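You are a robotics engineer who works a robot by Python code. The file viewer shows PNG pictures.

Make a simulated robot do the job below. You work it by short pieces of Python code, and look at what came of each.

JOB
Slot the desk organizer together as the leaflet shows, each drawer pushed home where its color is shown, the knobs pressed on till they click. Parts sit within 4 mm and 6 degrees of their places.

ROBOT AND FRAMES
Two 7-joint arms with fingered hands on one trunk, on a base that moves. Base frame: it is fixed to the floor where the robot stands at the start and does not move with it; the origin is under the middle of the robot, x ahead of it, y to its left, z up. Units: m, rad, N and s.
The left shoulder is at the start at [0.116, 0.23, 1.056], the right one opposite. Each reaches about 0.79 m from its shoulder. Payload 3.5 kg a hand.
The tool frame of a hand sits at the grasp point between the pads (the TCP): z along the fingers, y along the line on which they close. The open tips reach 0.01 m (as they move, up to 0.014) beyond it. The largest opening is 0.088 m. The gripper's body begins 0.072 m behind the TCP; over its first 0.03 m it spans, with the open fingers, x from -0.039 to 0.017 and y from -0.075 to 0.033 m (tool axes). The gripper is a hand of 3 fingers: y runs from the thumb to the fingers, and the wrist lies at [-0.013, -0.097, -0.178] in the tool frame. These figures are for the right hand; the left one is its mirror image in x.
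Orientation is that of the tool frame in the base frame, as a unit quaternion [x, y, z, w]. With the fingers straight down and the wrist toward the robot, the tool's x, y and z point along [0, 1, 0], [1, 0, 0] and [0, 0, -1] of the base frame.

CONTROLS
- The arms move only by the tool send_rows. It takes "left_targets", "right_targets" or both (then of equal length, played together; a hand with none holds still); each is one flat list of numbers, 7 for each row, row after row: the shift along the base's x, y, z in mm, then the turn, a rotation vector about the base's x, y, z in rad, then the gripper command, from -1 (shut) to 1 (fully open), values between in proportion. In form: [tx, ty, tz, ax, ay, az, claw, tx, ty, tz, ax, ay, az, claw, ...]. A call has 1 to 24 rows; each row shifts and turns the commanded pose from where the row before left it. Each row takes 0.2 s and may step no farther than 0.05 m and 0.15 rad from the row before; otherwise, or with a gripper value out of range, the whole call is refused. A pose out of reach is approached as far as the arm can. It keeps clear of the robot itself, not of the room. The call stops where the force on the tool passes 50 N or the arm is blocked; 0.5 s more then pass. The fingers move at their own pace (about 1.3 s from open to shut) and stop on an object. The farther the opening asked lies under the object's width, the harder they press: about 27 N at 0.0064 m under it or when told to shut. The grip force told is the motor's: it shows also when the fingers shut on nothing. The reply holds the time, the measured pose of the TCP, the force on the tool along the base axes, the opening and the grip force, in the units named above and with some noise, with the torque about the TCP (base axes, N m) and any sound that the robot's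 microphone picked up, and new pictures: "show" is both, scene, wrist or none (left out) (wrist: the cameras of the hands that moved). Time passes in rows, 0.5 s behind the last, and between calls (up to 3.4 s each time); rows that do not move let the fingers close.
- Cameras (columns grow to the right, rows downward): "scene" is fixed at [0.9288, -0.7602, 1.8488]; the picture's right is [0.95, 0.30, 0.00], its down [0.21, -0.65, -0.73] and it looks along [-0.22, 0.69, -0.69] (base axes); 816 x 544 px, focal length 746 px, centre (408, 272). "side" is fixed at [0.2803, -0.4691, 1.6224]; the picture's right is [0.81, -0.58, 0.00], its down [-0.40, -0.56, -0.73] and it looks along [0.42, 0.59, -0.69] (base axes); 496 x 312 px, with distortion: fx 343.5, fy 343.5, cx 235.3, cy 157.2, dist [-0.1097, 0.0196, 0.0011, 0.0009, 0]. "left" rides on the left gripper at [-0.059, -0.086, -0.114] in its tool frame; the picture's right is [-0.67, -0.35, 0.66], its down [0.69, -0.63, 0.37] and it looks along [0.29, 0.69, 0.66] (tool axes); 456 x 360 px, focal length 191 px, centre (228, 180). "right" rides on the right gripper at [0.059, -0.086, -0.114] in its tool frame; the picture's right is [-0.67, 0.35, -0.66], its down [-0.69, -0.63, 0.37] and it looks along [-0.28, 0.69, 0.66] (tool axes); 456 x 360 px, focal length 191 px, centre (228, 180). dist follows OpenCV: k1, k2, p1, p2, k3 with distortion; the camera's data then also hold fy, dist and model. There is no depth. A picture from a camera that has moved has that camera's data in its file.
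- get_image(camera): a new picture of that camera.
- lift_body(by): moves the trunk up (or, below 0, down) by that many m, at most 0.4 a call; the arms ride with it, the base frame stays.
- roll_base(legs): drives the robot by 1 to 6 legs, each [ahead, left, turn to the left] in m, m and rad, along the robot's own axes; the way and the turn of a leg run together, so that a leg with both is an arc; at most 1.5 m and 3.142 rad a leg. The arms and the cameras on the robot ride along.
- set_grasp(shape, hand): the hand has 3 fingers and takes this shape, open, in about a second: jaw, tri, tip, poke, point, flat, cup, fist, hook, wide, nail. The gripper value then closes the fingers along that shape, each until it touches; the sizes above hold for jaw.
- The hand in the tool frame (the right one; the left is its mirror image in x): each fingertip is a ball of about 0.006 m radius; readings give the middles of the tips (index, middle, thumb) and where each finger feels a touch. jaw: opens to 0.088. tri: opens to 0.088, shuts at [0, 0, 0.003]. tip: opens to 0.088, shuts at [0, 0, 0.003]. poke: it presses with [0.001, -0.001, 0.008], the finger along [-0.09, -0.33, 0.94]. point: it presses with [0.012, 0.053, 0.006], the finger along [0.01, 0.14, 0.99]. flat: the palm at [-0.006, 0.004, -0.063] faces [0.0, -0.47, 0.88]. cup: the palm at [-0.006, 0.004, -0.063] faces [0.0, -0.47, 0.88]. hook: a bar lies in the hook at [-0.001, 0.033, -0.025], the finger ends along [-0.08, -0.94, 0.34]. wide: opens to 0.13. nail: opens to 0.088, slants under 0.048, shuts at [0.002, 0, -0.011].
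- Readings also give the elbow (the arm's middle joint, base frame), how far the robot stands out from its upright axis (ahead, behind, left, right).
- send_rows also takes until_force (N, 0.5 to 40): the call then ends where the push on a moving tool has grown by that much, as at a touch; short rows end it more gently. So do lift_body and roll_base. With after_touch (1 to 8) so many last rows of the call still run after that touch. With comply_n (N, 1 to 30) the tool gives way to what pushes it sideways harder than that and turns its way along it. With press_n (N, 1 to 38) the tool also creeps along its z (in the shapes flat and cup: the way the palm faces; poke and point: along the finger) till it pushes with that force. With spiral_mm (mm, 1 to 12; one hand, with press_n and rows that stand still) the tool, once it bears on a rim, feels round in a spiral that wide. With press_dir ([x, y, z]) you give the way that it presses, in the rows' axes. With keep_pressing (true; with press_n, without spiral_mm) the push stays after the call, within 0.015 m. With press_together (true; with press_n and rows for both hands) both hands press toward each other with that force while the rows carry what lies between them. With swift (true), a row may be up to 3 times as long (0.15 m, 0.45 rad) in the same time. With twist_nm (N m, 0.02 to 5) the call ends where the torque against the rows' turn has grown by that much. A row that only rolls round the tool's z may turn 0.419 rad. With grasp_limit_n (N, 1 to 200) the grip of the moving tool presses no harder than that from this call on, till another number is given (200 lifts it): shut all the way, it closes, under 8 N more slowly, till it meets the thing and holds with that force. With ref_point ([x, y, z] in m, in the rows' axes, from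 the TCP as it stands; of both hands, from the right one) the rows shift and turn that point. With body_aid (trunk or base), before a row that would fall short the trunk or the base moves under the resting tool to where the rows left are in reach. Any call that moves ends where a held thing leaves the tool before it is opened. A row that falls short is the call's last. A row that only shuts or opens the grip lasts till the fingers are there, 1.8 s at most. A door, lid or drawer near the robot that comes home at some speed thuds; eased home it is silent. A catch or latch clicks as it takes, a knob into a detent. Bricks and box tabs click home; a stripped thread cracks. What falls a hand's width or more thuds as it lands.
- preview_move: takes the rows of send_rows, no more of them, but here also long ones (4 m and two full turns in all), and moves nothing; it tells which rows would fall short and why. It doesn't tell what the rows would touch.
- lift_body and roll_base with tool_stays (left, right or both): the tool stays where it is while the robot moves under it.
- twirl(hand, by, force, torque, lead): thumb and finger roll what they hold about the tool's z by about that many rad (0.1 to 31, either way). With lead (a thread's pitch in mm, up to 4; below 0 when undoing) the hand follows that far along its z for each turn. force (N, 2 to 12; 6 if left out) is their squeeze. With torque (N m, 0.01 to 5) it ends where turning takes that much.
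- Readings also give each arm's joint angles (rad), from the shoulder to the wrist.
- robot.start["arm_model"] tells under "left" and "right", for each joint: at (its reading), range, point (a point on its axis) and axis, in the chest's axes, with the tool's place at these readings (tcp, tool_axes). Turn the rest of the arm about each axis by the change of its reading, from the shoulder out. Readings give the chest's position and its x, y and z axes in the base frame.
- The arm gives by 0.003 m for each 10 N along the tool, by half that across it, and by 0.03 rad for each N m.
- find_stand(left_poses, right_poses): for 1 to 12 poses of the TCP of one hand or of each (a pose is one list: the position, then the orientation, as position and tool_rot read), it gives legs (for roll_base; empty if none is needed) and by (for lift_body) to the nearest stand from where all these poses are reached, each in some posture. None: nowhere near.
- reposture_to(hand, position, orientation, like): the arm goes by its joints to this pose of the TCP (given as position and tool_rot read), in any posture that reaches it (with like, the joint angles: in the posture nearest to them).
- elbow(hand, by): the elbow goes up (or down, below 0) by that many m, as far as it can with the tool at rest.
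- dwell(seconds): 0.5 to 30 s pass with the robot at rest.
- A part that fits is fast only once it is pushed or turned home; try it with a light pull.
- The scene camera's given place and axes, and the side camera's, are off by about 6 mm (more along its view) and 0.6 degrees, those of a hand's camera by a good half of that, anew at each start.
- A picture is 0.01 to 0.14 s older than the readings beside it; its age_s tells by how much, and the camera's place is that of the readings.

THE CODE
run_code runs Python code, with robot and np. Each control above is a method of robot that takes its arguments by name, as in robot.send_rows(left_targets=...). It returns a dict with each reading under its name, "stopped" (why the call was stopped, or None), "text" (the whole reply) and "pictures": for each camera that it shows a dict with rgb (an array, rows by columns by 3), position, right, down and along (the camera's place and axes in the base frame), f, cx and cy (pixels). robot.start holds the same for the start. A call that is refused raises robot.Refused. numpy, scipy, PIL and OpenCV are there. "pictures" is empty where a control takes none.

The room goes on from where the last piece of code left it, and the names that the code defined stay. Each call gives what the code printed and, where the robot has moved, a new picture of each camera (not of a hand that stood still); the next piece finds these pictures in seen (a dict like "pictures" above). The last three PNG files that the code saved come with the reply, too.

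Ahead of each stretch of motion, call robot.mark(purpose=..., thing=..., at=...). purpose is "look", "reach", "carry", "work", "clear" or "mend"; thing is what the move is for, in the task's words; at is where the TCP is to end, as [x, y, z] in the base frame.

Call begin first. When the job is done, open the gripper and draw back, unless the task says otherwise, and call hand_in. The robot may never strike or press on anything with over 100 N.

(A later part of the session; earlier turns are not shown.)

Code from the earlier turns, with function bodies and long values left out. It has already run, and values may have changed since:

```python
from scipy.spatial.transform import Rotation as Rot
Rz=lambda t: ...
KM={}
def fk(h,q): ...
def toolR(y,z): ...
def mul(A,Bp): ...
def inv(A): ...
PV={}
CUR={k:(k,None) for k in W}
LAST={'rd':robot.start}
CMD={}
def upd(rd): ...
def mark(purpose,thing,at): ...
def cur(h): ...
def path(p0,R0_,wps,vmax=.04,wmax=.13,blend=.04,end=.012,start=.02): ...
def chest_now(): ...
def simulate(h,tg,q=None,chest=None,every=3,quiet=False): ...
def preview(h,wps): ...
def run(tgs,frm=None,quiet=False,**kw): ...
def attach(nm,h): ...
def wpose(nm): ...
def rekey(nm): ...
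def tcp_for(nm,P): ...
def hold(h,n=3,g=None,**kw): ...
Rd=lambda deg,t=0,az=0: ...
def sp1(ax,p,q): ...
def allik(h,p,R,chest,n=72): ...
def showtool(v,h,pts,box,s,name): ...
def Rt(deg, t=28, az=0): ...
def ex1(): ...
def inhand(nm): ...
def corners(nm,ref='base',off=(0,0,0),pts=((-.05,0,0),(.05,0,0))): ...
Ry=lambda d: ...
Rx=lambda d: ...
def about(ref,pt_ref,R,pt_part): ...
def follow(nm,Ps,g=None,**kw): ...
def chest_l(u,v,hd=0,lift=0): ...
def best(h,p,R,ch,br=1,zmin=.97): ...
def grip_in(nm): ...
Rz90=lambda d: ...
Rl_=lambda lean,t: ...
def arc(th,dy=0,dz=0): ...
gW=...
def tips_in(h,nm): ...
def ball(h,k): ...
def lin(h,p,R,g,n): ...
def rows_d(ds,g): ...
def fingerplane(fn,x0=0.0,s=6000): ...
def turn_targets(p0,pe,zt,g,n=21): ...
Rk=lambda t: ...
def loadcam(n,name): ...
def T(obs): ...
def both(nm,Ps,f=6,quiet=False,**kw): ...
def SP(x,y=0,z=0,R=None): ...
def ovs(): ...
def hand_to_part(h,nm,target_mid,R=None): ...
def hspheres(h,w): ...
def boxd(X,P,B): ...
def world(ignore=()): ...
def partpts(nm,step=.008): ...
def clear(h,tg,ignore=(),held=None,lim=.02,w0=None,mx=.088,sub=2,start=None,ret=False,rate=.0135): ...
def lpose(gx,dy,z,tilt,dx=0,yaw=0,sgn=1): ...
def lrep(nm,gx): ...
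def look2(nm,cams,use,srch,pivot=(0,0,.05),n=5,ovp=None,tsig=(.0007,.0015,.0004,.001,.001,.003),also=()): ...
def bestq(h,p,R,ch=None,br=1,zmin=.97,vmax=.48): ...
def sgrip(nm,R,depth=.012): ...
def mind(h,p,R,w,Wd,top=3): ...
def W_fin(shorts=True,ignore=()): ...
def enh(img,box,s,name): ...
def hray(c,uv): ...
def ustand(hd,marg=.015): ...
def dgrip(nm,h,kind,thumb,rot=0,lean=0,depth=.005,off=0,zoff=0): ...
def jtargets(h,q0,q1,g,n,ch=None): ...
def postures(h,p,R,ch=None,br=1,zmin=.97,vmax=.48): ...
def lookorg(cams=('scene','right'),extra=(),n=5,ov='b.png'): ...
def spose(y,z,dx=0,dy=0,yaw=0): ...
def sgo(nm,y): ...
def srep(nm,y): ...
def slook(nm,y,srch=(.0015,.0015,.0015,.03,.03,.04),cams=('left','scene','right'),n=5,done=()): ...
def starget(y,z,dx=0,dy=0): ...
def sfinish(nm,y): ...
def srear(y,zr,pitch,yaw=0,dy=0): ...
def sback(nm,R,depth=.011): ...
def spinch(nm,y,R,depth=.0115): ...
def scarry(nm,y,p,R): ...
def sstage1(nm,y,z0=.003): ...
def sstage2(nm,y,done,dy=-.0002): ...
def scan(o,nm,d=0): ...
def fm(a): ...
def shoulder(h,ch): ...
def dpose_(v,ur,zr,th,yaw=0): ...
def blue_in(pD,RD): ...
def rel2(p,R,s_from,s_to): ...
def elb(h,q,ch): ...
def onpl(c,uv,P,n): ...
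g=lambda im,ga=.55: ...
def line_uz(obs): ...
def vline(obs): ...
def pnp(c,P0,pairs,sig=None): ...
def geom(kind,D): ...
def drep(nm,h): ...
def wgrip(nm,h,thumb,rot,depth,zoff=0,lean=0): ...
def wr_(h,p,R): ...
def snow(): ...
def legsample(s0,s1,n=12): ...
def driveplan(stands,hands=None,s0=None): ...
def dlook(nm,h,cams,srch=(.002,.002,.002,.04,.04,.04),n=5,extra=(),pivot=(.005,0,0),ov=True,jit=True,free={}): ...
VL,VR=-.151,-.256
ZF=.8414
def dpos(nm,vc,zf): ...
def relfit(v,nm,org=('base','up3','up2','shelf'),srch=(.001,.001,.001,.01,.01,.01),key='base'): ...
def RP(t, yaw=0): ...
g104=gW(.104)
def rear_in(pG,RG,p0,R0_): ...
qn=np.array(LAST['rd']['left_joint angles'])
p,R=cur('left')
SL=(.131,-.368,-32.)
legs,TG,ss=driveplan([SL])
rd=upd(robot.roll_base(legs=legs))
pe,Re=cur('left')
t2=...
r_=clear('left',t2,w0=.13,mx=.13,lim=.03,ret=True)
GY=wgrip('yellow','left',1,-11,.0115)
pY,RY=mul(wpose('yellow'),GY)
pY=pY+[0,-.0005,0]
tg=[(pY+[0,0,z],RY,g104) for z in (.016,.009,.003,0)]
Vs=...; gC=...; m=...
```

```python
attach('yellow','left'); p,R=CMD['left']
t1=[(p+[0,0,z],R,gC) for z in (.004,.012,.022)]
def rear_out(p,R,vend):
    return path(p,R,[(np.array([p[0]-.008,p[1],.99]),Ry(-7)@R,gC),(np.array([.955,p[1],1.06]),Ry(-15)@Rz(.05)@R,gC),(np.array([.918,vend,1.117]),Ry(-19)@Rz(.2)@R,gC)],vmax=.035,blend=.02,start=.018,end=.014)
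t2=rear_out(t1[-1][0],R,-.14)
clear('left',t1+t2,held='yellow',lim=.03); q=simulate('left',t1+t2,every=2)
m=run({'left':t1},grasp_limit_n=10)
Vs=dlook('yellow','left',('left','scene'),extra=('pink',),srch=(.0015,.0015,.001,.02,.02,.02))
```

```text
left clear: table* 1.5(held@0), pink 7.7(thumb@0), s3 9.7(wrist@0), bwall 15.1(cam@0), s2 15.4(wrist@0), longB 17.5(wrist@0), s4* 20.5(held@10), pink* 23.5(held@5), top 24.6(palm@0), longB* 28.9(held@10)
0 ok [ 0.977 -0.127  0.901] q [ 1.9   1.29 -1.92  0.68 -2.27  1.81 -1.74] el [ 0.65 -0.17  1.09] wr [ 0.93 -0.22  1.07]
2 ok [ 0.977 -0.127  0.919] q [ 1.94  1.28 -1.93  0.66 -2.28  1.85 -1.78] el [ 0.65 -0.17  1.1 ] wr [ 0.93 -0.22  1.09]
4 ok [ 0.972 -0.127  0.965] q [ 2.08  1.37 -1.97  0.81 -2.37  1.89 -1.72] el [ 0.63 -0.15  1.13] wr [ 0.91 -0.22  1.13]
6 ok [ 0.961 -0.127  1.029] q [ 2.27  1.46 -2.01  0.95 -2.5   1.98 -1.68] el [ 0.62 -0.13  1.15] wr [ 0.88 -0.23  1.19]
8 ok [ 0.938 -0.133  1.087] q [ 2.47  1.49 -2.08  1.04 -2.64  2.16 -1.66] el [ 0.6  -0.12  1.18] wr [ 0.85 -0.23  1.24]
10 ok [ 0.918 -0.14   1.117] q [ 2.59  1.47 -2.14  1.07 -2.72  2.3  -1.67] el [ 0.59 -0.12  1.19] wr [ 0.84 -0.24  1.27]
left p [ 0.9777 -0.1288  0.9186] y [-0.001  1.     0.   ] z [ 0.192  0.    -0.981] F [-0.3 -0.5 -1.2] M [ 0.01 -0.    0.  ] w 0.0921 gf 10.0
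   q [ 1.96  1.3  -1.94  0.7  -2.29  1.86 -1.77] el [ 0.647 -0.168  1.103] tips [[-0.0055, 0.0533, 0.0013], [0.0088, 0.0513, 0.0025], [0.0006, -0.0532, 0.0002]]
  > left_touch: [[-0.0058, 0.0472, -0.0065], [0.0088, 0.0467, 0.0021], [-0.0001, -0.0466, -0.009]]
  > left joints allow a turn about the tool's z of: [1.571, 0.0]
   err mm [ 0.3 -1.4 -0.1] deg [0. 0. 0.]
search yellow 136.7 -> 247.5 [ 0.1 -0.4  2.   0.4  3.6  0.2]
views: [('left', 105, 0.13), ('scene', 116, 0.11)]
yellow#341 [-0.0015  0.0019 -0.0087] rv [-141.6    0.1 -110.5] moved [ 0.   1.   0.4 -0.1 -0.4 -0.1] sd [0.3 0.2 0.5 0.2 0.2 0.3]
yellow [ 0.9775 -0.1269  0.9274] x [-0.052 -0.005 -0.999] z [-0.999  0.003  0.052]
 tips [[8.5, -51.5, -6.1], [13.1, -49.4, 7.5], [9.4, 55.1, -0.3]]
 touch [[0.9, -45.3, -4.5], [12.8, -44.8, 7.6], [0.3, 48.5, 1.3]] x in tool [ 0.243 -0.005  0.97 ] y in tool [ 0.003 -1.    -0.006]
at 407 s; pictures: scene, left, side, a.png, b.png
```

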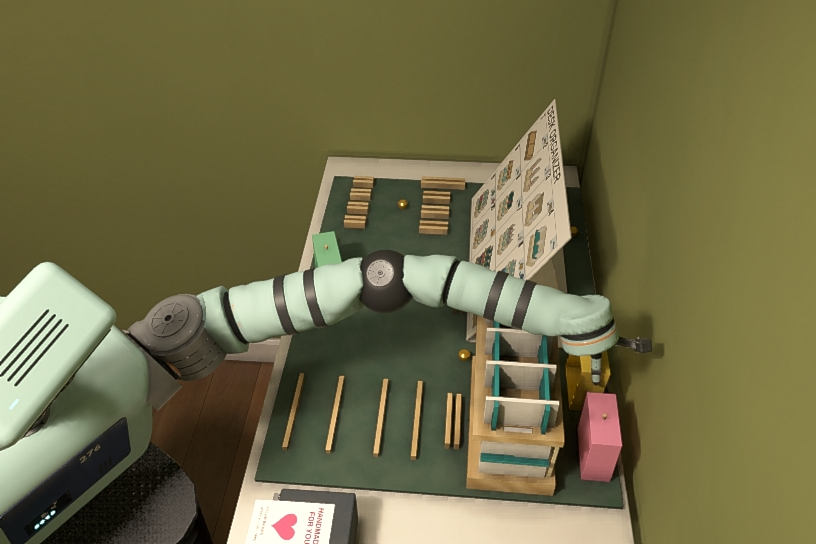

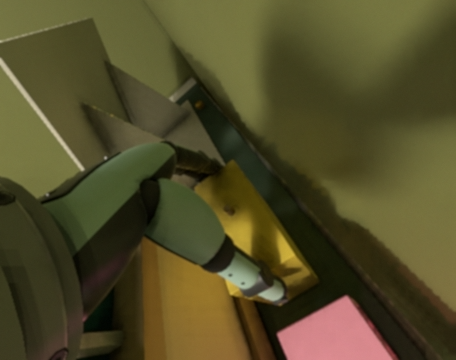

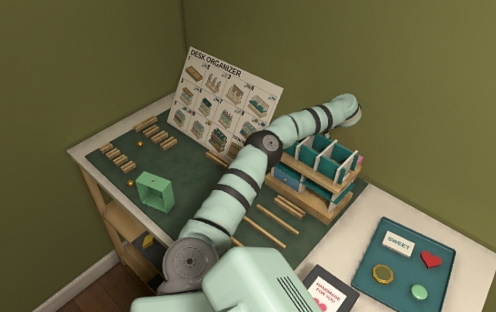

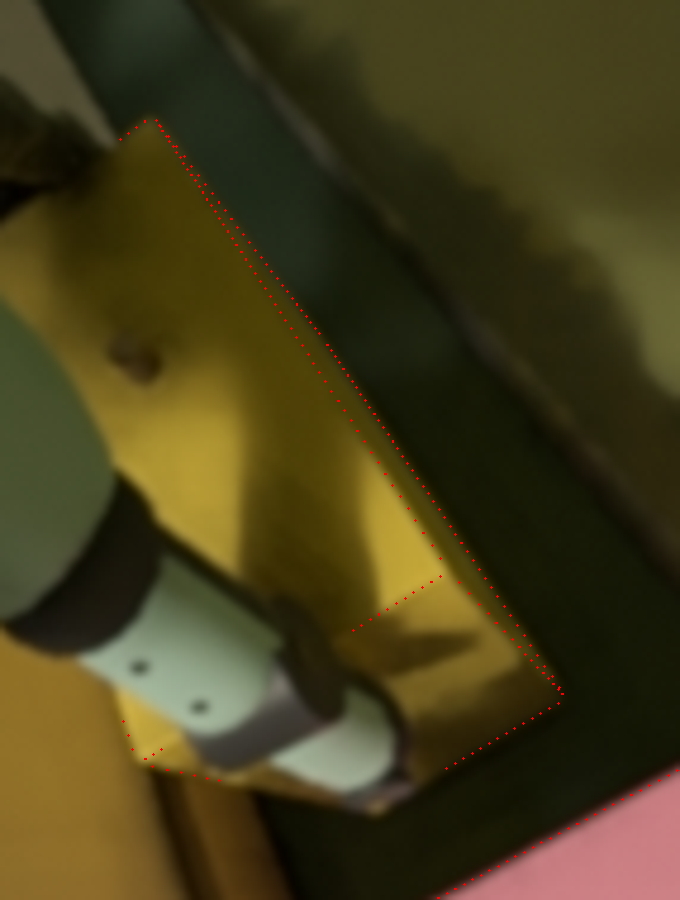

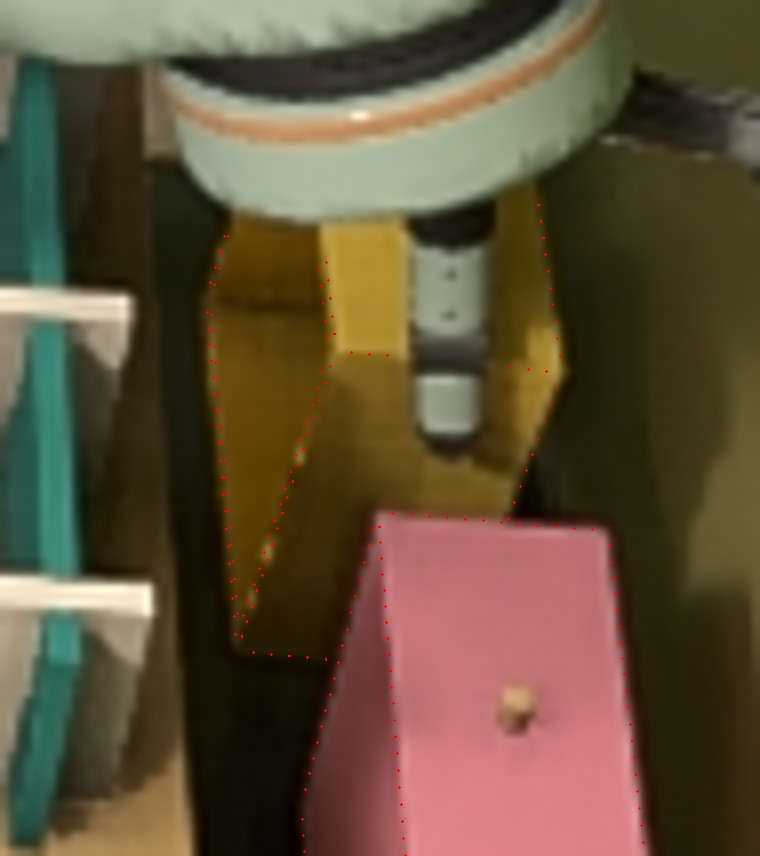

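```python
r_=clear('left',t2,held='yellow',lim=.03,ret=True); print({k:round(v[0]*1e3,1) for k,v in r_.items()}); assert min(v[0] for v in r_.values())>.008
Pin0=PV[CUR['yellow'][0]]
m=run({'left':t2})
Vs=dlook('yellow','left',('left','scene'),srch=(.0015,.0015,.002,.06,.06,.03))
print(Pin0[0].round(4),PV[CUR['yellow'][0]][0].round(4))
```

```text
{'longB': np.float64(29.4), 's3': np.float64(21.8), 'pink': np.float64(16.6), 'pink*': np.float64(23.2), 'table*': np.float64(25.8), 'bwall': np.float64(17.7), 's4*': np.float64(15.8), 'longB*': np.float64(24.1), 's3*': np.float64(28.4)}
left p [ 0.9168 -0.1409  1.1169] y [-0.19   0.98  -0.064] z [ 0.493  0.039 -0.869] F [ 0.4 -0.3 -0.7] M [-0.02  0.02 -0.01] w 0.0923 gf 10.0
   q [ 2.62  1.49 -2.16  1.1  -2.74  2.33 -1.68] el [ 0.585 -0.117  1.194] tips [[-0.0052, 0.0514, 0.0002], [0.0095, 0.0522, 0.0015], [0.0006, -0.0532, 0.0002]]
  > left_touch: [[-0.0044, 0.0473, -0.0068], [0.0099, 0.047, 0.0022], [-0.0002, -0.047, -0.0092]]
  > left joints allow a turn about the tool's z of: [1.92, -0.524]
   err mm [-1.2 -0.9 -0.1] deg [0.03 0.29 0.06]
search yellow 322.9 -> 395.9 [ 0.4  1.   0.7  0.7  1.4 -1. ]
views: [('left', 21, 0.09), ('scene', 44, 0.15)]
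yellow#342 [-0.0017  0.0028 -0.0082] rv [-142.8    1.2 -108.5] moved [-0.4 -0.2 -0.3  0.   0.1  0.7] sd [0.3 0.4 0.5 0.2 0.4 0.4]
yellow [ 0.9136 -0.1381  1.1247] x [ 0.251 -0.032 -0.968] z [-0.95  -0.199 -0.24 ]
 tips [[6.3, -48.7, -5.6], [11.5, -49.6, 8.2], [9.7, 55.9, -0.2]]
 touch [[-0.1, -44.5, -3.0], [12.4, -44.4, 8.4], [0.3, 49.9, 1.6]] x in tool [ 0.268 -0.018  0.963] y in tool [-0.003 -1.    -0.017]
[-0.0015  0.0019 -0.0087] [-0.0017  0.0028 -0.0082]
at 409 s; pictures: scene, left, side, a.png, b.png
```

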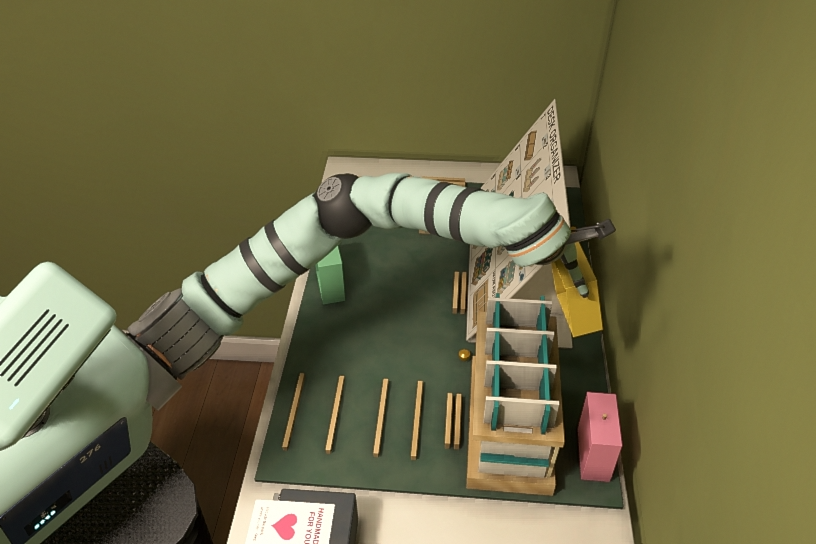

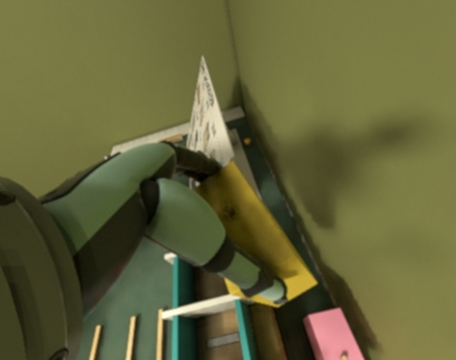

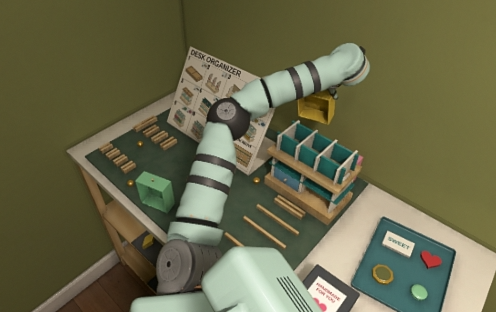

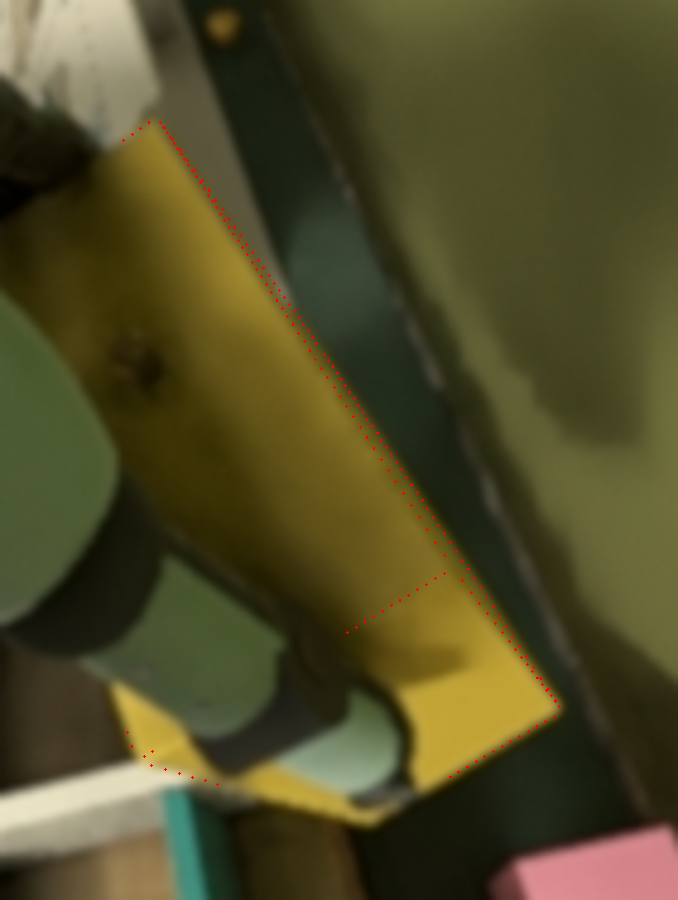

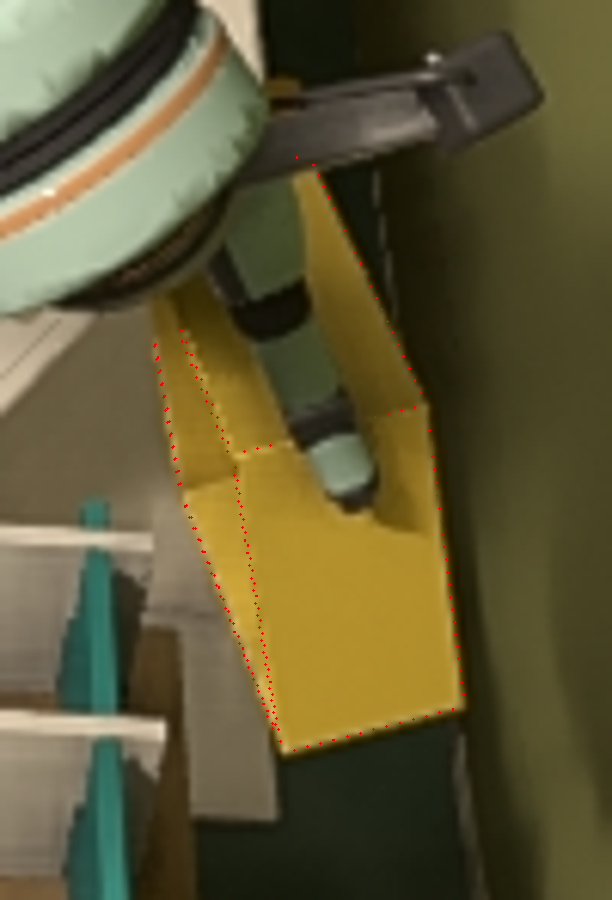

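```python
SI2=(-.02,-.42,-32.4)
legs,TG,ss=driveplan([SI2]); r_=clear('left',TG['left'],held='yellow',lim=.04,ret=True); print({k:round(v[0]*1e3,1) for k,v in r_.items()},TG['left'][-1][0].round(3))
pe,Re=TG['left'][-1][:2]; Pin=PV[CUR['yellow'][0]]
def dR(yaw,th): return Rz(np.radians(yaw))@Ry(th)
def hp(front,yaw,th): return (*mul((np.array(front,float),dR(yaw,th)),inv(Pin)),gC)
def swing(pe,Re):
    return path(pe,Re,[hp((.715,-.19,1.10),-130,92),hp((.675,-.215,1.04),-75,82),hp((.675,-.245,.98),-25,60),hp((.685,VR,.935),0,30)],vmax=.035,wmax=.14,blend=.02,start=.012,end=.008)
t3=swing(pe,Re); print(len(t3)); clear('left',t3,held='yellow',lim=.04,start=(pe,Re))
q=simulate('left',t3,q=np.array(LAST['rd']['left_joint angles']),chest=chest_l(*SI2,-.01),every=3)
```

```text
{'longB*': np.float64(9.8), 's3*': np.float64(12.8), 's4*': np.float64(9.3), 's2*': np.float64(18.1), 'longA*': np.float64(9.4)} [ 0.763 -0.191  1.117]
26
left clear: s2* 17.7(held@2), longA* 20.1(held@2), s3* 20.5(held@1), up2* 21.9(held@25), up1* 22.0(held@25), shelf* 24.0(held@25), blue* 33.5(held@25), top* 34.4(held@25), s4* 36.7(held@0), base* 37.6(held@25)
0 ok [ 0.76  -0.191  1.115] q [ 2.62  1.48 -2.18  1.08 -2.74  2.37 -1.68] el [ 0.44 -0.17  1.2 ] wr [ 0.69 -0.3   1.27]
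3 ok [ 0.735 -0.191  1.102] q [ 2.55  1.28 -2.4   0.79 -2.69  2.7  -1.81] el [ 0.46 -0.23  1.2 ] wr [ 0.72 -0.31  1.26]
4 FAIL [ 0.727 -0.191  1.097] q [ 2.5   1.19 -2.52  0.64 -2.65  2.81 -1.93] el [ 0.46 -0.25  1.2 ] wr [ 0.74 -0.31  1.26]
5 FAIL [ 0.718 -0.192  1.091] q [ 2.41  1.09 -2.52  0.44 -2.67  2.81 -2.2 ] el [ 0.47 -0.29  1.18] wr [ 0.74 -0.33  1.27]
6 FAIL [ 0.712 -0.194  1.083] q [ 2.25  0.99 -2.52  0.34 -2.81  2.81 -2.86] el [ 0.49 -0.32  1.15] wr [ 0.76 -0.36  1.22]
7 FAIL [ 0.706 -0.198  1.075] q [ 2.27  0.98 -2.52  0.4  -2.81  2.81 -2.86] el [ 0.49 -0.32  1.15] wr [ 0.76 -0.38  1.22]
8 FAIL [ 0.701 -0.201  1.066] q [ 2.28  0.96 -2.52  0.43 -2.81  2.81 -2.87] el [ 0.49 -0.33  1.16] wr [ 0.76 -0.4   1.21]
9 FAIL [ 0.695 -0.205  1.057] q [ 2.3   0.93 -2.52  0.46 -2.81  2.81 -2.87] el [ 0.48 -0.33  1.16] wr [ 0.75 -0.42  1.22]
10 FAIL [ 0.689 -0.208  1.049] q [ 2.31  0.9  -2.52  0.48 -2.81  2.81 -2.87] el [ 0.48 -0.34  1.16] wr [ 0.75 -0.44  1.22]
11 FAIL [ 0.684 -0.211  1.04 ] q [ 2.31  0.85 -2.52  0.48 -2.81  2.81 -2.88] el [ 0.48 -0.36  1.16] wr [ 0.74 -0.47  1.21]
12 FAIL [ 0.679 -0.215  1.032] q [ 2.3   0.79 -2.52  0.48 -2.81  2.81 -2.89] el [ 0.47 -0.37  1.16] wr [ 0.73 -0.5   1.2 ]
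13 FAIL [ 0.678 -0.219  1.023] q [ 2.3   0.75 -2.52  0.48 -2.81  2.81 -2.88] el [ 0.47 -0.39  1.16] wr [ 0.72 -0.52  1.2 ]
14 FAIL [ 0.678 -0.223  1.014] q [ 2.3   0.71 -2.52  0.48 -2.81  2.81 -2.87] el [ 0.47 -0.4   1.16] wr [ 0.72 -0.54  1.19]
15 FAIL [ 0.679 -0.228  1.006] q [ 2.3   0.68 -2.52  0.48 -2.81  2.81 -2.86] el [ 0.46 -0.41  1.15] wr [ 0.71 -0.56  1.19]
16 FAIL [ 0.679 -0.232  0.997] q [ 2.3   0.64 -2.52  0.48 -2.81  2.81 -2.86] el [ 0.46 -0.42  1.15] wr [ 0.7  -0.58  1.19]
17 FAIL [ 0.679 -0.236  0.988] q [ 2.33  0.69 -2.52  0.54 -2.61  2.81 -2.83] el [ 0.46 -0.4   1.16] wr [ 0.7  -0.56  1.2 ]
18 FAIL [ 0.679 -0.241  0.98 ] q [ 2.3   0.76 -2.52  0.48 -2.48  2.81 -2.69] el [ 0.47 -0.38  1.16] wr [ 0.72 -0.52  1.2 ]
19 FAIL [ 0.68  -0.244  0.971] q [ 2.23  0.75 -2.52  0.22 -2.31  2.81 -2.95] el [ 0.48 -0.39  1.14] wr [ 0.74 -0.48  1.23]
20 FAIL [ 0.682 -0.246  0.962] q [ 2.28  1.04 -2.51  0.48 -2.34  2.81 -2.58] el [ 0.49 -0.3   1.16] wr [ 0.77 -0.36  1.2 ]
21 ok [ 0.685 -0.248  0.954] q [ 2.05  2.06 -1.78  1.53 -1.05  1.28  1.07] el [ 0.37 -0.04  1.11] wr [ 0.64 -0.14  1.12]
24 ok [ 0.691 -0.253  0.932] q [ 2.02  2.21 -1.86  1.85 -1.08  0.66  1.4 ] el [ 0.33 -0.02  1.1 ] wr [ 0.58 -0.15  1.07]
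25 ok [ 0.692 -0.253  0.93 ] q [ 2.02  2.22 -1.86  1.88 -1.09  0.6   1.44] el [ 0.33 -0.02  1.1 ] wr [ 0.58 -0.15  1.06]
at 409 s; pictures: none, as the robot has not moved
```

```python
def HR(yaw,tilt): return Ry(-tilt)@Rd(yaw)
def swing(pe,Re):
    return path(pe,Re,[(np.array([.745,-.19,1.115]),HR(135,29),gC),(np.array([.69,-.215,1.05]),HR(195,29),gC),(np.array([.68,-.245,.98]),HR(248,34),gC),hp((.683,VR,.935),0,30)],vmax=.035,wmax=.145,blend=.02,start=.016,end=.008)
for SI2 in ((.03,-.41,-32.4),(.0,-.42,-32.4),(.02,-.46,-25)):
    legs,TG,ss=driveplan([SI2]); pe,Re=TG['left'][-1][:2]
    t3=swing(pe,Re); print('---',SI2,pe.round(3),len(t3)); clear('left',t3,held='yellow',lim=.03,start=(pe,Re))
    ch=chest_l(*SI2,-.01)
    tI=[(*tcp_for('yellow',dpose_(VR,.795,ZF+.002,20)),gC)]; R_=tI[0][1]
    tI+=[(np.array([.712,VR,.8635]),R_,gC),(np.array([.745,VR,.8635]),R_,gC),(np.array([.775,VR,.8635]),R_,gC)]
    q=simulate('left',t3+tI,q=np.array(LAST['rd']['left_joint angles']),chest=ch,every=4)
```

```text
--- (0.03, -0.41, -32.4) [ 0.813 -0.181  1.117] 23
left clear: top* 10.2(held@17), s3* 11.3(held@0), longA* 12.0(held@0), s2* 13.2(held@9), up2* 23.9(held@22), up1* 24.0(held@22), shelf* 25.9(held@22), s4* 29.0(held@0)
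0 ok [ 0.805 -0.182  1.117] q [ 2.64  1.5  -2.18  1.11 -2.74  2.39 -1.66] el [ 0.49 -0.16  1.2 ] wr [ 0.73 -0.29  1.27]
4 ok [ 0.744 -0.191  1.113] q [ 2.82  1.53 -2.33  1.15 -2.74  2.81 -1.48] el [ 0.47 -0.14  1.21] wr [ 0.71 -0.27  1.3 ]
8 ok [ 0.714 -0.204  1.078] q [ 2.79  1.66 -2.23  1.22 -2.47  2.81 -0.86] el [ 0.47 -0.11  1.18] wr [ 0.71 -0.24  1.28]
12 ok [ 0.689 -0.219  1.041] q [ 2.47  1.89 -1.81  1.44 -1.99  2.4   0.09] el [ 0.45 -0.07  1.13] wr [ 0.68 -0.19  1.24]
16 ok [ 0.683 -0.237  0.999] q [ 2.48  2.13 -1.87  1.71 -1.59  1.74  0.92] el [ 0.41 -0.03  1.09] wr [ 0.64 -0.16  1.18]
20 ok [ 0.687 -0.251  0.944] q [ 2.55  2.41 -2.08  2.03 -1.61  1.07  1.56] el [0.35 0.   1.03] wr [ 0.59 -0.15  1.09]
24 ok [ 0.712 -0.256  0.864] q [ 2.63  2.52 -2.46  2.06 -1.76  0.52  1.68] el [0.34 0.   0.99] wr [ 0.58 -0.16  0.98]
25 FAIL [ 0.745 -0.256  0.864] q [ 2.61  2.35 -2.52  1.93 -1.51  0.37  1.6 ] el [ 0.37 -0.    1.03] wr [ 0.61 -0.16  0.98]
26 FAIL [ 0.775 -0.256  0.864] q [ 2.47  2.15 -2.52  1.81 -0.87  0.21  1.18] el [ 0.4  -0.02  1.07] wr [ 0.64 -0.16  0.98]
--- (0.0, -0.42, -32.4) [ 0.783 -0.191  1.117] 23
left clear: top* 10.2(held@17), s2* 13.2(held@9), s3* 18.3(held@2), longA* 18.5(held@8), up2* 23.9(held@22), up1* 24.0(held@22), shelf* 25.9(held@22)
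0 ok [ 0.779 -0.191  1.117] q [ 2.63  1.49 -2.17  1.09 -2.74  2.37 -1.66] el [ 0.46 -0.17  1.19] wr [ 0.7  -0.29  1.27]
4 ok [ 0.744 -0.191  1.113] q [ 2.66  1.46 -2.22  0.94 -2.68  2.7  -1.52] el [ 0.46 -0.18  1.2 ] wr [ 0.71 -0.27  1.3 ]
8 ok [ 0.714 -0.204  1.078] q [ 2.6   1.59 -2.1   1.02 -2.52  2.81 -1.  ] el [ 0.45 -0.15  1.18] wr [ 0.71 -0.24  1.28]
12 ok [ 0.689 -0.219  1.041] q [ 2.18  1.82 -1.55  1.26 -2.04  2.45 -0.05] el [ 0.44 -0.09  1.13] wr [ 0.68 -0.19  1.24]
16 ok [ 0.683 -0.237  0.999] q [ 2.06  2.04 -1.56  1.56 -1.45  1.68  0.82] el [ 0.39 -0.05  1.12] wr [ 0.64 -0.16  1.18]
20 ok [ 0.687 -0.251  0.944] q [ 2.08  2.26 -1.82  1.91 -1.22  0.83  1.41] el [ 0.34 -0.01  1.09] wr [ 0.59 -0.15  1.09]
24 ok [ 0.712 -0.256  0.864] q [ 2.27  2.25 -2.33  1.95 -1.03  0.21  1.31] el [ 0.34 -0.01  1.07] wr [ 0.58 -0.16  0.98]
25 FAIL [ 0.745 -0.256  0.864] q [ 2.48  2.18 -2.52  1.79 -0.86  0.25  1.12] el [ 0.37 -0.03  1.07] wr [ 0.61 -0.16  0.98]
26 ok [ 0.775 -0.256  0.864] q [ 2.37  2.02 -2.52  1.66 -0.09  0.25  0.47] el [ 0.4  -0.05  1.09] wr [ 0.64 -0.16  0.98]
--- (0.02, -0.46, -25) [ 0.767 -0.132  1.117] 22
left clear: top* 10.1(held@16), s2* 13.4(held@8), longA* 18.4(held@7), s4* 20.8(held@0), s3* 23.9(held@0), up2* 23.9(held@21), up1* 24.0(held@21), shelf* 25.9(held@21)
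0 ok [ 0.764 -0.14   1.117] q [ 2.62  1.48 -2.16  1.09 -2.72  2.38 -1.66] el [ 0.44 -0.16  1.2 ] wr [ 0.7  -0.25  1.28]
4 ok [ 0.738 -0.193  1.106] q [ 2.58  1.4  -2.11  0.95 -2.6   2.7  -1.43] el [ 0.45 -0.18  1.2 ] wr [ 0.71 -0.26  1.3 ]
8 ok [ 0.708 -0.207  1.071] q [ 2.41  1.55 -1.82  1.07 -2.48  2.81 -0.88] el [ 0.45 -0.14  1.17] wr [ 0.7  -0.23  1.27]
12 ok [ 0.687 -0.223  1.032] q [ 1.84  1.76 -1.16  1.31 -1.93  2.33  0.13] el [ 0.43 -0.09  1.12] wr [ 0.68 -0.19  1.23]
16 ok [ 0.681 -0.241  0.989] q [ 1.57  2.   -1.14  1.63 -1.25  1.46  0.93] el [ 0.37 -0.05  1.13] wr [ 0.63 -0.16  1.17]
20 ok [ 0.689 -0.253  0.934] q [ 1.54  2.17 -1.44  1.94 -0.81  0.56  1.25] el [ 0.33 -0.03  1.13] wr [ 0.58 -0.15  1.07]
24 ok [ 0.745 -0.256  0.864] q [ 2.26  1.99 -2.39  1.8  -0.04  0.22  0.4 ] el [ 0.37 -0.04  1.1 ] wr [ 0.61 -0.16  0.98]
25 ok [ 0.775 -0.256  0.864] q [ 2.31  1.86 -2.51  1.66  0.31  0.3   0.1 ] el [ 0.4  -0.07  1.11] wr [ 0.64 -0.16  0.98]
at 409 s; pictures: none, as the robot has not moved
```

```python
import io,contextlib
def traj(h,tg,q=None,ch=None):
    q=np.array(LAST['rd'][h+'_joint angles']) if q is None else q; ch=ch or chest_now(); Q=[];err=[];E=[]
    for t in tg:
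        with contextlib.redirect_stdout(io.StringIO()): q=simulate(h,[t],q=q,chest=ch,quiet=True)
        P,Rm,pts,_=fk(h,q); Q.append(q); err.append(np.linalg.norm(ch[1]@P+ch[0]-t[0])+.1*np.linalg.norm(Rot.from_matrix((ch[1]@Rm).T@t[1]).as_rotvec())); E.append(ch[1]@np.array(pts[3])+ch[0])
    return np.array(Q),np.array(err),np.array(E)
def tsum(h,tg,q=None,ch=None,skip=0):
    Q,err,E=traj(h,tg,q,ch); lim=KM[h]['lim']; mg=np.minimum(Q-lim[:,0],lim[:,1]-Q)[skip:]; i,j=np.unravel_index(mg.argmin(),mg.shape)
    return 'margin %.2f (q%d@%d) min|q6| %.2f maxstep %.2f err %.1f elz %.2f end %s'%(mg.min(),j+1,i+skip,np.abs(Q[:,5]).min(),np.abs(np.diff(Q,axis=0)).max(),err.max()*1e3,E[:,2].min(),Q[-1].round(1).tolist()),Q[-1]
def swing(pe,Re,tl=36):
    return path(pe,Re,[(np.array([.725,pe[1]*.6+VR*.4,1.11]),HR(112,tl-2),gC),(np.array([.675,pe[1]*.3+VR*.7,1.02]),HR(165,tl),gC),(np.array([.672,VR,.97]),HR(228,tl+2),gC),hp((.683,VR,.935),0,30)],vmax=.035,wmax=.145,blend=.02,start=.016,end=.008)
for SI2 in ((.0,-.50,-32.4),(.0,-.56,-32.4),(.0,-.56,-25),(-.02,-.56,-25),(.02,-.62,-20),(-.03,-.48,-32.4)):
    legs,TG,ss=driveplan([SI2]); pe,Re=TG['left'][-1][:2]
    t3=swing(pe,Re); ch=chest_l(*SI2,-.01)
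    r_=clear('left',t3,held='yellow',lim=.03,start=(pe,Re),ret=True)
    s,q=tsum('left',t3+tI,ch=ch,skip=3); print(SI2,pe.round(3),len(t3),round(min(v[0] for v in r_.values())*1e3,1),s)
```

```text
(0.0, -0.5, -32.4) [ 0.783 -0.271  1.117] 23 11.4 margin 0.05 (q1@3) min|q6| 0.59 maxstep 0.38 err 53.3 elz 0.98 end [2.7, 2.3, -2.5, 1.5, -0.7, 0.6, 0.7]
(0.0, -0.56, -32.4) [ 0.783 -0.331  1.117] 23 11.4 margin 0.05 (q1@3) min|q6| 0.78 maxstep 0.30 err 66.8 elz 0.99 end [2.8, 2.4, -2.5, 1.3, -0.9, 0.9, 0.6]
(0.0, -0.56, -25) [ 0.747 -0.232  1.117] 23 11.5 margin 0.05 (q3@24) min|q6| 0.62 maxstep 0.62 err 8.7 elz 1.04 end [2.2, 1.9, -2.5, 1.3, 0.2, 0.7, -0.0]
(-0.02, -0.56, -25) [ 0.727 -0.232  1.117] 23 11.5 margin 0.05 (q3@24) min|q6| 0.59 maxstep 0.40 err 0.2 elz 1.08 end [2.1, 1.8, -2.5, 1.2, 0.3, 0.8, -0.1]
(0.02, -0.62, -20) [ 0.735 -0.228  1.117] 23 11.5 margin 0.05 (q3@24) min|q6| 0.72 maxstep 0.34 err 0.2 elz 1.07 end [2.1, 1.8, -2.5, 1.2, 0.3, 0.9, -0.1]
(-0.03, -0.48, -32.4) [ 0.753 -0.251  1.117] 23 11.4 margin 0.05 (q3@25) min|q6| 0.46 maxstep 0.75 err 17.7 elz 1.01 end [2.3, 1.9, -2.5, 1.4, 0.2, 0.5, 0.1]
at 409 s; pictures: none, as the robot has not moved
```

```python
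for SI2 in ((.0,-.42,-32.4),(.0,-.50,-25),(.02,-.56,-20),(.03,-.45,-10),(.03,-.36,-10),(.05,-.3,0)):
    ch=chest_l(*SI2,-.01); print('---',SI2,shoulder('left',ch).round(2))
    for t in (t3[-1],tI[1],tI[3]):
        Q,E,Wp=allik('left',t[0],t[1],ch); lim=KM['left']['lim']; mg=np.minimum(Q-lim[:,0],lim[:,1]-Q).min(1); ok=(mg>.25)&(Q[:,1]>0)&(Q[:,2]<1)&(E[:,2]>.9)
        o=np.where(ok&(Q[:,5]>0))[0]; o=o[np.argsort(E[o,2])]
        print('  ',[(round(E[j,2],2),round(mg[j],2),Q[j].round(1).tolist()) for j in o[[0,len(o)//2,-1]]] if len(o) else None)
```

```text
--- (0.0, -0.42, -32.4) [ 0.21 -0.27  1.01]
   [(np.float64(0.91), np.float64(0.54), [0.0, 1.1, 0.8, 2.0, -2.1, 1.5, 1.5]), (np.float64(1.08), np.float64(0.29), [2.2, 2.3, -2.0, 2.0, -1.4, 0.7, 1.6]), (np.float64(1.22), np.float64(0.26), [0.8, 2.3, -1.0, 2.0, 0.4, 0.4, 0.3])]
   [(np.float64(0.92), np.float64(0.56), [-0.2, 1.1, 0.6, 2.0, -1.9, 0.9, 1.5]), (np.float64(1.09), np.float64(0.33), [2.1, 2.2, -2.2, 2.0, -0.8, 0.1, 1.2]), (np.float64(1.21), np.float64(0.27), [0.0, 2.3, -0.7, 2.0, 1.5, 0.7, -1.0])]
   [(np.float64(0.91), np.float64(0.83), [0.1, 1.1, 0.5, 1.7, -1.9, 0.9, 1.4]), (np.float64(1.08), np.float64(0.64), [-0.5, 1.7, 0.4, 1.7, -0.5, 0.2, 0.9]), (np.float64(1.19), np.float64(0.26), [-0.3, 2.3, -0.4, 1.7, 1.3, 0.8, -0.8])]
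--- (0.0, -0.5, -25) [ 0.19 -0.32  1.01]
   [(np.float64(0.91), np.float64(0.71), [0.2, 1.1, 0.7, 1.8, -2.1, 1.5, 1.3]), (np.float64(1.06), np.float64(0.35), [2.5, 2.2, -2.2, 1.8, -1.2, 0.8, 1.3]), (np.float64(1.22), np.float64(0.28), [0.4, 2.3, -0.8, 1.8, 0.5, 0.6, 0.1])]
   [(np.float64(0.91), np.float64(0.73), [-0.0, 1.1, 0.5, 1.8, -1.8, 1.0, 1.2]), (np.float64(1.07), np.float64(0.45), [-0.7, 1.6, 0.6, 1.8, -0.5, 0.3, 0.7]), (np.float64(1.2), np.float64(0.27), [-0.2, 2.3, -0.5, 1.8, 1.2, 0.8, -0.8])]
   [(np.float64(0.91), np.float64(1.01), [0.3, 1.1, 0.4, 1.5, -1.8, 1.0, 1.1]), (np.float64(1.06), np.float64(0.87), [0.2, 1.7, -0.2, 1.5, -0.5, 0.4, 0.6]), (np.float64(1.17), np.float64(0.28), [-0.5, 2.3, -0.1, 1.5, 1.1, 0.8, -0.6])]
--- (0.02, -0.56, -20) [ 0.2  -0.37  1.01]
   [(np.float64(0.9), np.float64(0.79), [0.3, 1.1, 0.7, 1.7, -2.1, 1.7, 1.1]), (np.float64(1.08), np.float64(0.38), [-0.8, 1.6, 1.0, 1.7, -1.0, 0.8, 1.1]), (np.float64(1.23), np.float64(0.25), [0.3, 2.3, -0.7, 1.7, 0.5, 0.8, -0.0])]
   [(np.float64(0.9), np.float64(0.8), [0.1, 1.1, 0.5, 1.7, -1.7, 1.1, 1.1]), (np.float64(1.07), np.float64(0.52), [-0.6, 1.7, 0.6, 1.7, -0.4, 0.5, 0.5]), (np.float64(1.2), np.float64(0.28), [-0.3, 2.3, -0.4, 1.7, 1.0, 0.9, -0.7])]
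   [(np.float64(0.91), np.float64(1.09), [0.4, 1.1, 0.4, 1.4, -1.8, 1.2, 0.9]), (np.float64(1.05), np.float64(0.92), [0.3, 1.6, -0.2, 1.4, -0.6, 0.6, 0.6]), (np.float64(1.16), np.float64(0.27), [-0.6, 2.3, -0.1, 1.4, 0.9, 0.9, -0.5])]
--- (0.03, -0.45, -10) [ 0.17 -0.23  1.01]
   [(np.float64(0.91), np.float64(0.63), [0.8, 1.0, 0.1, 1.9, -2.2, 1.5, 1.5]), (np.float64(1.06), np.float64(0.65), [1.1, 1.6, -0.7, 1.9, -1.5, 0.7, 1.8]), (np.float64(1.2), np.float64(0.26), [-0.3, 2.3, 0.3, 1.9, 0.2, 0.3, 0.6])]
   [(np.float64(0.9), np.float64(0.66), [0.6, 1.1, -0.1, 1.9, -2.1, 0.9, 1.6]), (np.float64(1.03), np.float64(0.66), [1.0, 1.5, -0.8, 1.9, -1.7, 0.3, 1.9]), (np.float64(1.15), np.float64(0.28), [-0.8, 2.3, 0.7, 1.9, 1.6, 0.2, -1.0])]
   [(np.float64(0.9), np.float64(0.82), [0.8, 1.0, -0.2, 1.6, -2.0, 1.0, 1.4]), (np.float64(1.02), np.float64(0.96), [1.2, 1.4, -1.0, 1.6, -1.3, 0.4, 1.5]), (np.float64(1.13), np.float64(0.31), [2.1, 1.3, -2.3, 1.6, 0.9, 0.3, -0.2])]
--- (0.03, -0.36, -10) [ 0.17 -0.14  1.01]
   [(np.float64(0.9), np.float64(0.42), [1.0, 0.9, -0.1, 1.9, -2.4, 1.5, 1.8]), (np.float64(1.04), np.float64(0.61), [1.3, 1.4, -0.9, 1.9, -2.0, 0.8, 2.2]), (np.float64(1.18), np.float64(0.32), [2.4, 1.4, -2.2, 1.9, -1.5, 0.2, 2.4])]
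   [(np.float64(0.91), np.float64(0.48), [0.9, 1.0, -0.4, 1.9, -2.4, 0.9, 2.0]), (np.float64(0.99), np.float64(0.53), [1.1, 1.3, -0.8, 1.9, -2.3, 0.6, 2.3]), (np.float64(1.15), np.float64(0.28), [2.2, 1.3, -2.3, 1.9, 2.6, 0.3, -1.9])]
   [(np.float64(0.91), np.float64(0.61), [1.0, 0.9, -0.4, 1.6, -2.3, 0.9, 1.7]), (np.float64(1.02), np.float64(0.87), [1.4, 1.2, -1.1, 1.6, -2.0, 0.4, 2.1]), (np.float64(1.14), np.float64(0.3), [2.2, 1.2, -2.3, 1.6, 1.9, 0.2, -1.1])]
--- (0.05, -0.3, 0) [ 0.15 -0.06  1.01]
   [(np.float64(0.91), np.float64(0.27), [1.2, 0.6, -0.4, 1.8, -2.6, 1.5, 1.9]), (np.float64(1.04), np.float64(0.63), [1.7, 1.0, -1.1, 1.8, -2.1, 0.8, 2.4]), (np.float64(1.21), np.float64(0.26), [2.5, 0.9, -2.3, 1.8, -2.3, 0.1, -2.7])]
   [(np.float64(0.91), np.float64(0.29), [1.2, 0.8, -0.7, 1.8, -2.6, 0.9, 2.1]), (np.float64(0.96), np.float64(0.33), [1.4, 0.9, -1.0, 1.8, -2.5, 0.8, 2.4]), (np.float64(1.02), np.float64(0.29), [1.6, 1.0, -1.3, 1.8, -2.6, 0.6, 2.7])]
   [(np.float64(0.91), np.float64(0.45), [1.3, 0.6, -0.7, 1.4, -2.4, 0.9, 1.8]), (np.float64(0.99), np.float64(0.67), [1.6, 0.8, -1.2, 1.4, -2.2, 0.5, 2.2]), (np.float64(1.14), np.float64(0.3), [2.2, 0.7, -2.3, 1.4, 2.2, 0.2, -1.2])]
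at 409 s; pictures: none, as the robot has not moved
```

```python
def swing(pe,Re,tl=34):
    y0=np.degrees(np.arctan2(Re[1,1],Re[0,1]))
    return path(pe,Re,[(np.array([min(.69,pe[0]),pe[1]*.5+VR*.5,1.045]),HR((y0+228)/2-8,tl),gC),(np.array([.672,VR+.012,.975]),HR(228,tl+3),gC),hp((.683,VR,.935),0,30)],vmax=.035,wmax=.145,blend=.02,start=.016,end=.008)
for SI2 in ((.02,-.60,-12),(.04,-.55,-10),(.04,-.62,-8),(.05,-.52,-15),(.03,-.58,-16),(.06,-.6,-3)):
    legs,TG,ss=driveplan([SI2]); pe,Re=TG['left'][-1][:2]
    r0=clear('left',TG['left'],held='yellow',lim=.04,ret=True)
    t3=swing(pe,Re); ch=chest_l(*SI2,-.01)
    r_=clear('left',t3,held='yellow',lim=.03,start=(pe,Re),ret=True)
    s,q=tsum('left',t3+tI,ch=ch,skip=2); print(SI2,pe.round(3),len(t3),round(min(v[0] for v in r0.values())*1e3,1),round(min(v[0] for v in r_.values())*1e3,1),s, TG['right'][-1][0].round(2))
```

```text
(0.02, -0.6, -12) [ 0.674 -0.112  1.117] 21 9.6 11.0 margin 0.25 (q5@2) min|q6| 0.57 maxstep 0.40 err 0.0 elz 1.06 end [1.4, 1.6, -1.4, 1.2, -0.3, 0.7, 0.4] [ 0.47 -0.98  1.04]
(0.04, -0.55, -10) [ 0.677 -0.04   1.117] 21 10.2 11.0 margin 0.25 (q5@2) min|q6| 0.36 maxstep 0.38 err 0.1 elz 1.05 end [1.3, 1.6, -1.2, 1.5, -0.5, 0.5, 0.7] [ 0.5  -0.91  1.04]
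(0.04, -0.62, -8) [ 0.658 -0.088  1.117] 21 9.8 11.0 margin 0.25 (q5@2) min|q6| 0.60 maxstep 0.36 err 0.1 elz 1.05 end [1.3, 1.6, -1.3, 1.2, -0.4, 0.7, 0.4] [ 0.51 -0.96  1.04]
(0.05, -0.52, -15) [ 0.729 -0.067  1.117] 21 10.0 11.1 margin 0.21 (q5@2) min|q6| 0.26 maxstep 0.55 err 0.2 elz 1.10 end [1.8, 1.8, -1.9, 1.6, 0.1, 0.4, 0.3] [ 0.48 -0.92  1.04]
(0.03, -0.58, -16) [ 0.716 -0.139  1.117] 21 9.3 11.1 margin 0.22 (q5@2) min|q6| 0.52 maxstep 0.49 err 0.1 elz 1.10 end [1.8, 1.7, -2.0, 1.4, 0.1, 0.6, 0.1] [ 0.45 -0.99  1.04]
(0.06, -0.6, -3) [ 0.63  -0.016  1.117] 20 10.4 11.1 margin 0.26 (q5@2) min|q6| 0.52 maxstep 0.27 err 0.2 elz 1.02 end [1.3, 1.5, -1.1, 1.3, -0.7, 0.7, 0.7] [ 0.56 -0.9   1.04]
at 409 s; pictures: none, as the robot has not moved
```

```python
SI2=(.03,-.60,-11.)
legs,TG,ss=driveplan([SI2]); r0=clear('left',TG['left'],held='yellow',lim=.04,ret=True); assert min(v[0] for v in r0.values())>.008
mark('carry','yellow drawer',(.775,VR,.864))
rd=upd(robot.roll_base(legs=legs)); print(rd['stopped'],snow(),rd['left_touch'],rd['left_gripper_force'])
assert rd['left_gripper_force']>8 and rd['left_grip_width']>.088
pe,Re=cur('left'); t3=swing(pe,Re); r_=clear('left',t3,held='yellow',lim=.03,ret=True); print({k:round(v[0]*1e3,1) for k,v in r_.items()}); print(tsum('left',t3+tI,skip=2)[0]); assert min(v[0] for v in r_.values())>.008
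m=run({'left':t3})
Vs=dlook('yellow','left',('left','scene'),srch=(.0015,.0015,.002,.03,.2,.03),pivot=(.005,0,0))
dpos('yellow',VR,ZF)
```

```text
None (np.float64(0.02947887184226628), np.float64(-0.5935621585941165), np.float64(-11.051465559154103)) [[-0.0064, 0.0463, -0.0078], [0.0085, 0.0467, 0.0008], [-0.0002, -0.0472, -0.0086]] 9.5
{'top*': np.float64(11.0), 's2*': np.float64(28.6), 'up2*': np.float64(23.9), 'shelf*': np.float64(25.9), 'up1*': np.float64(24.0)}
margin 0.27 (q5@2) min|q6| 0.54 maxstep 0.39 err 0.1 elz 1.05 end [1.3, 1.6, -1.3, 1.3, -0.4, 0.7, 0.4]
STOPPED: stopped in row 21 (left hand): the held thing left the tool; the commanded pose is now the measured one
left p [ 0.6889 -0.2507  0.9316] y [-0.025 -1.     0.002] z [ 0.697 -0.019 -0.717] F [ 0.1 -0.5 -0.5] M [ 0.    0.02 -0.02] w 0.0806 gf 0.1
   q [ 1.49  1.92 -1.35  1.61 -0.67  0.83  0.84] el [ 0.295 -0.113  1.11 ] tips [[-0.0047, 0.0484, 0.0029], [0.009, 0.0486, 0.0032], [-0.0003, -0.0484, 0.0013]]
  > left joints allow a turn about the tool's z of: [3.142, -0.698]
  > stopped in row 21 (left hand): the held thing left the tool; the commanded pose is now the measured one
   err mm [-1.1  2.6  1.4] deg [ 0.47  0.23 -0.62]
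search yellow 150.7 -> 263.3 [ -0.1   0.9   1.4  -1.2 -12.8   0.3]
views: [('left', 52, 0.16), ('scene', 29, 0.42)]
yellow#343 [-0.0006  0.0041 -0.0072] rv [-129.9    0.4 -124. ] moved [ 0.1  0.5 -0.1  0.7 -0.1 -0.1] sd [0.4 0.6 0.5 0.4 0.2 0.3]
yellow [ 0.6834 -0.2547  0.9363] x [ 0.729 -0.012 -0.684] z [ 0.684 -0.018  0.729]
 tips [[9.5, -44.4, -4.4], [10.4, -44.5, 9.2], [8.9, 52.5, -0.2]]
 touch [[-1.2, -42.2, -5.7], [8.0, -42.6, 8.8], [-1.0, 51.3, 0.4]] x in tool [ 0.046 -0.008  0.999] y in tool [ 0.002 -1.    -0.008]
yellow rear u 0.7399 dv 0.5 dz 11.7 | front u 0.6683 dv 1.7 dz 78.8 | roll 0.4 pitch 43.2 yaw -0.9
at 416 s; pictures: scene, right, left, side, a.png, b.png
```

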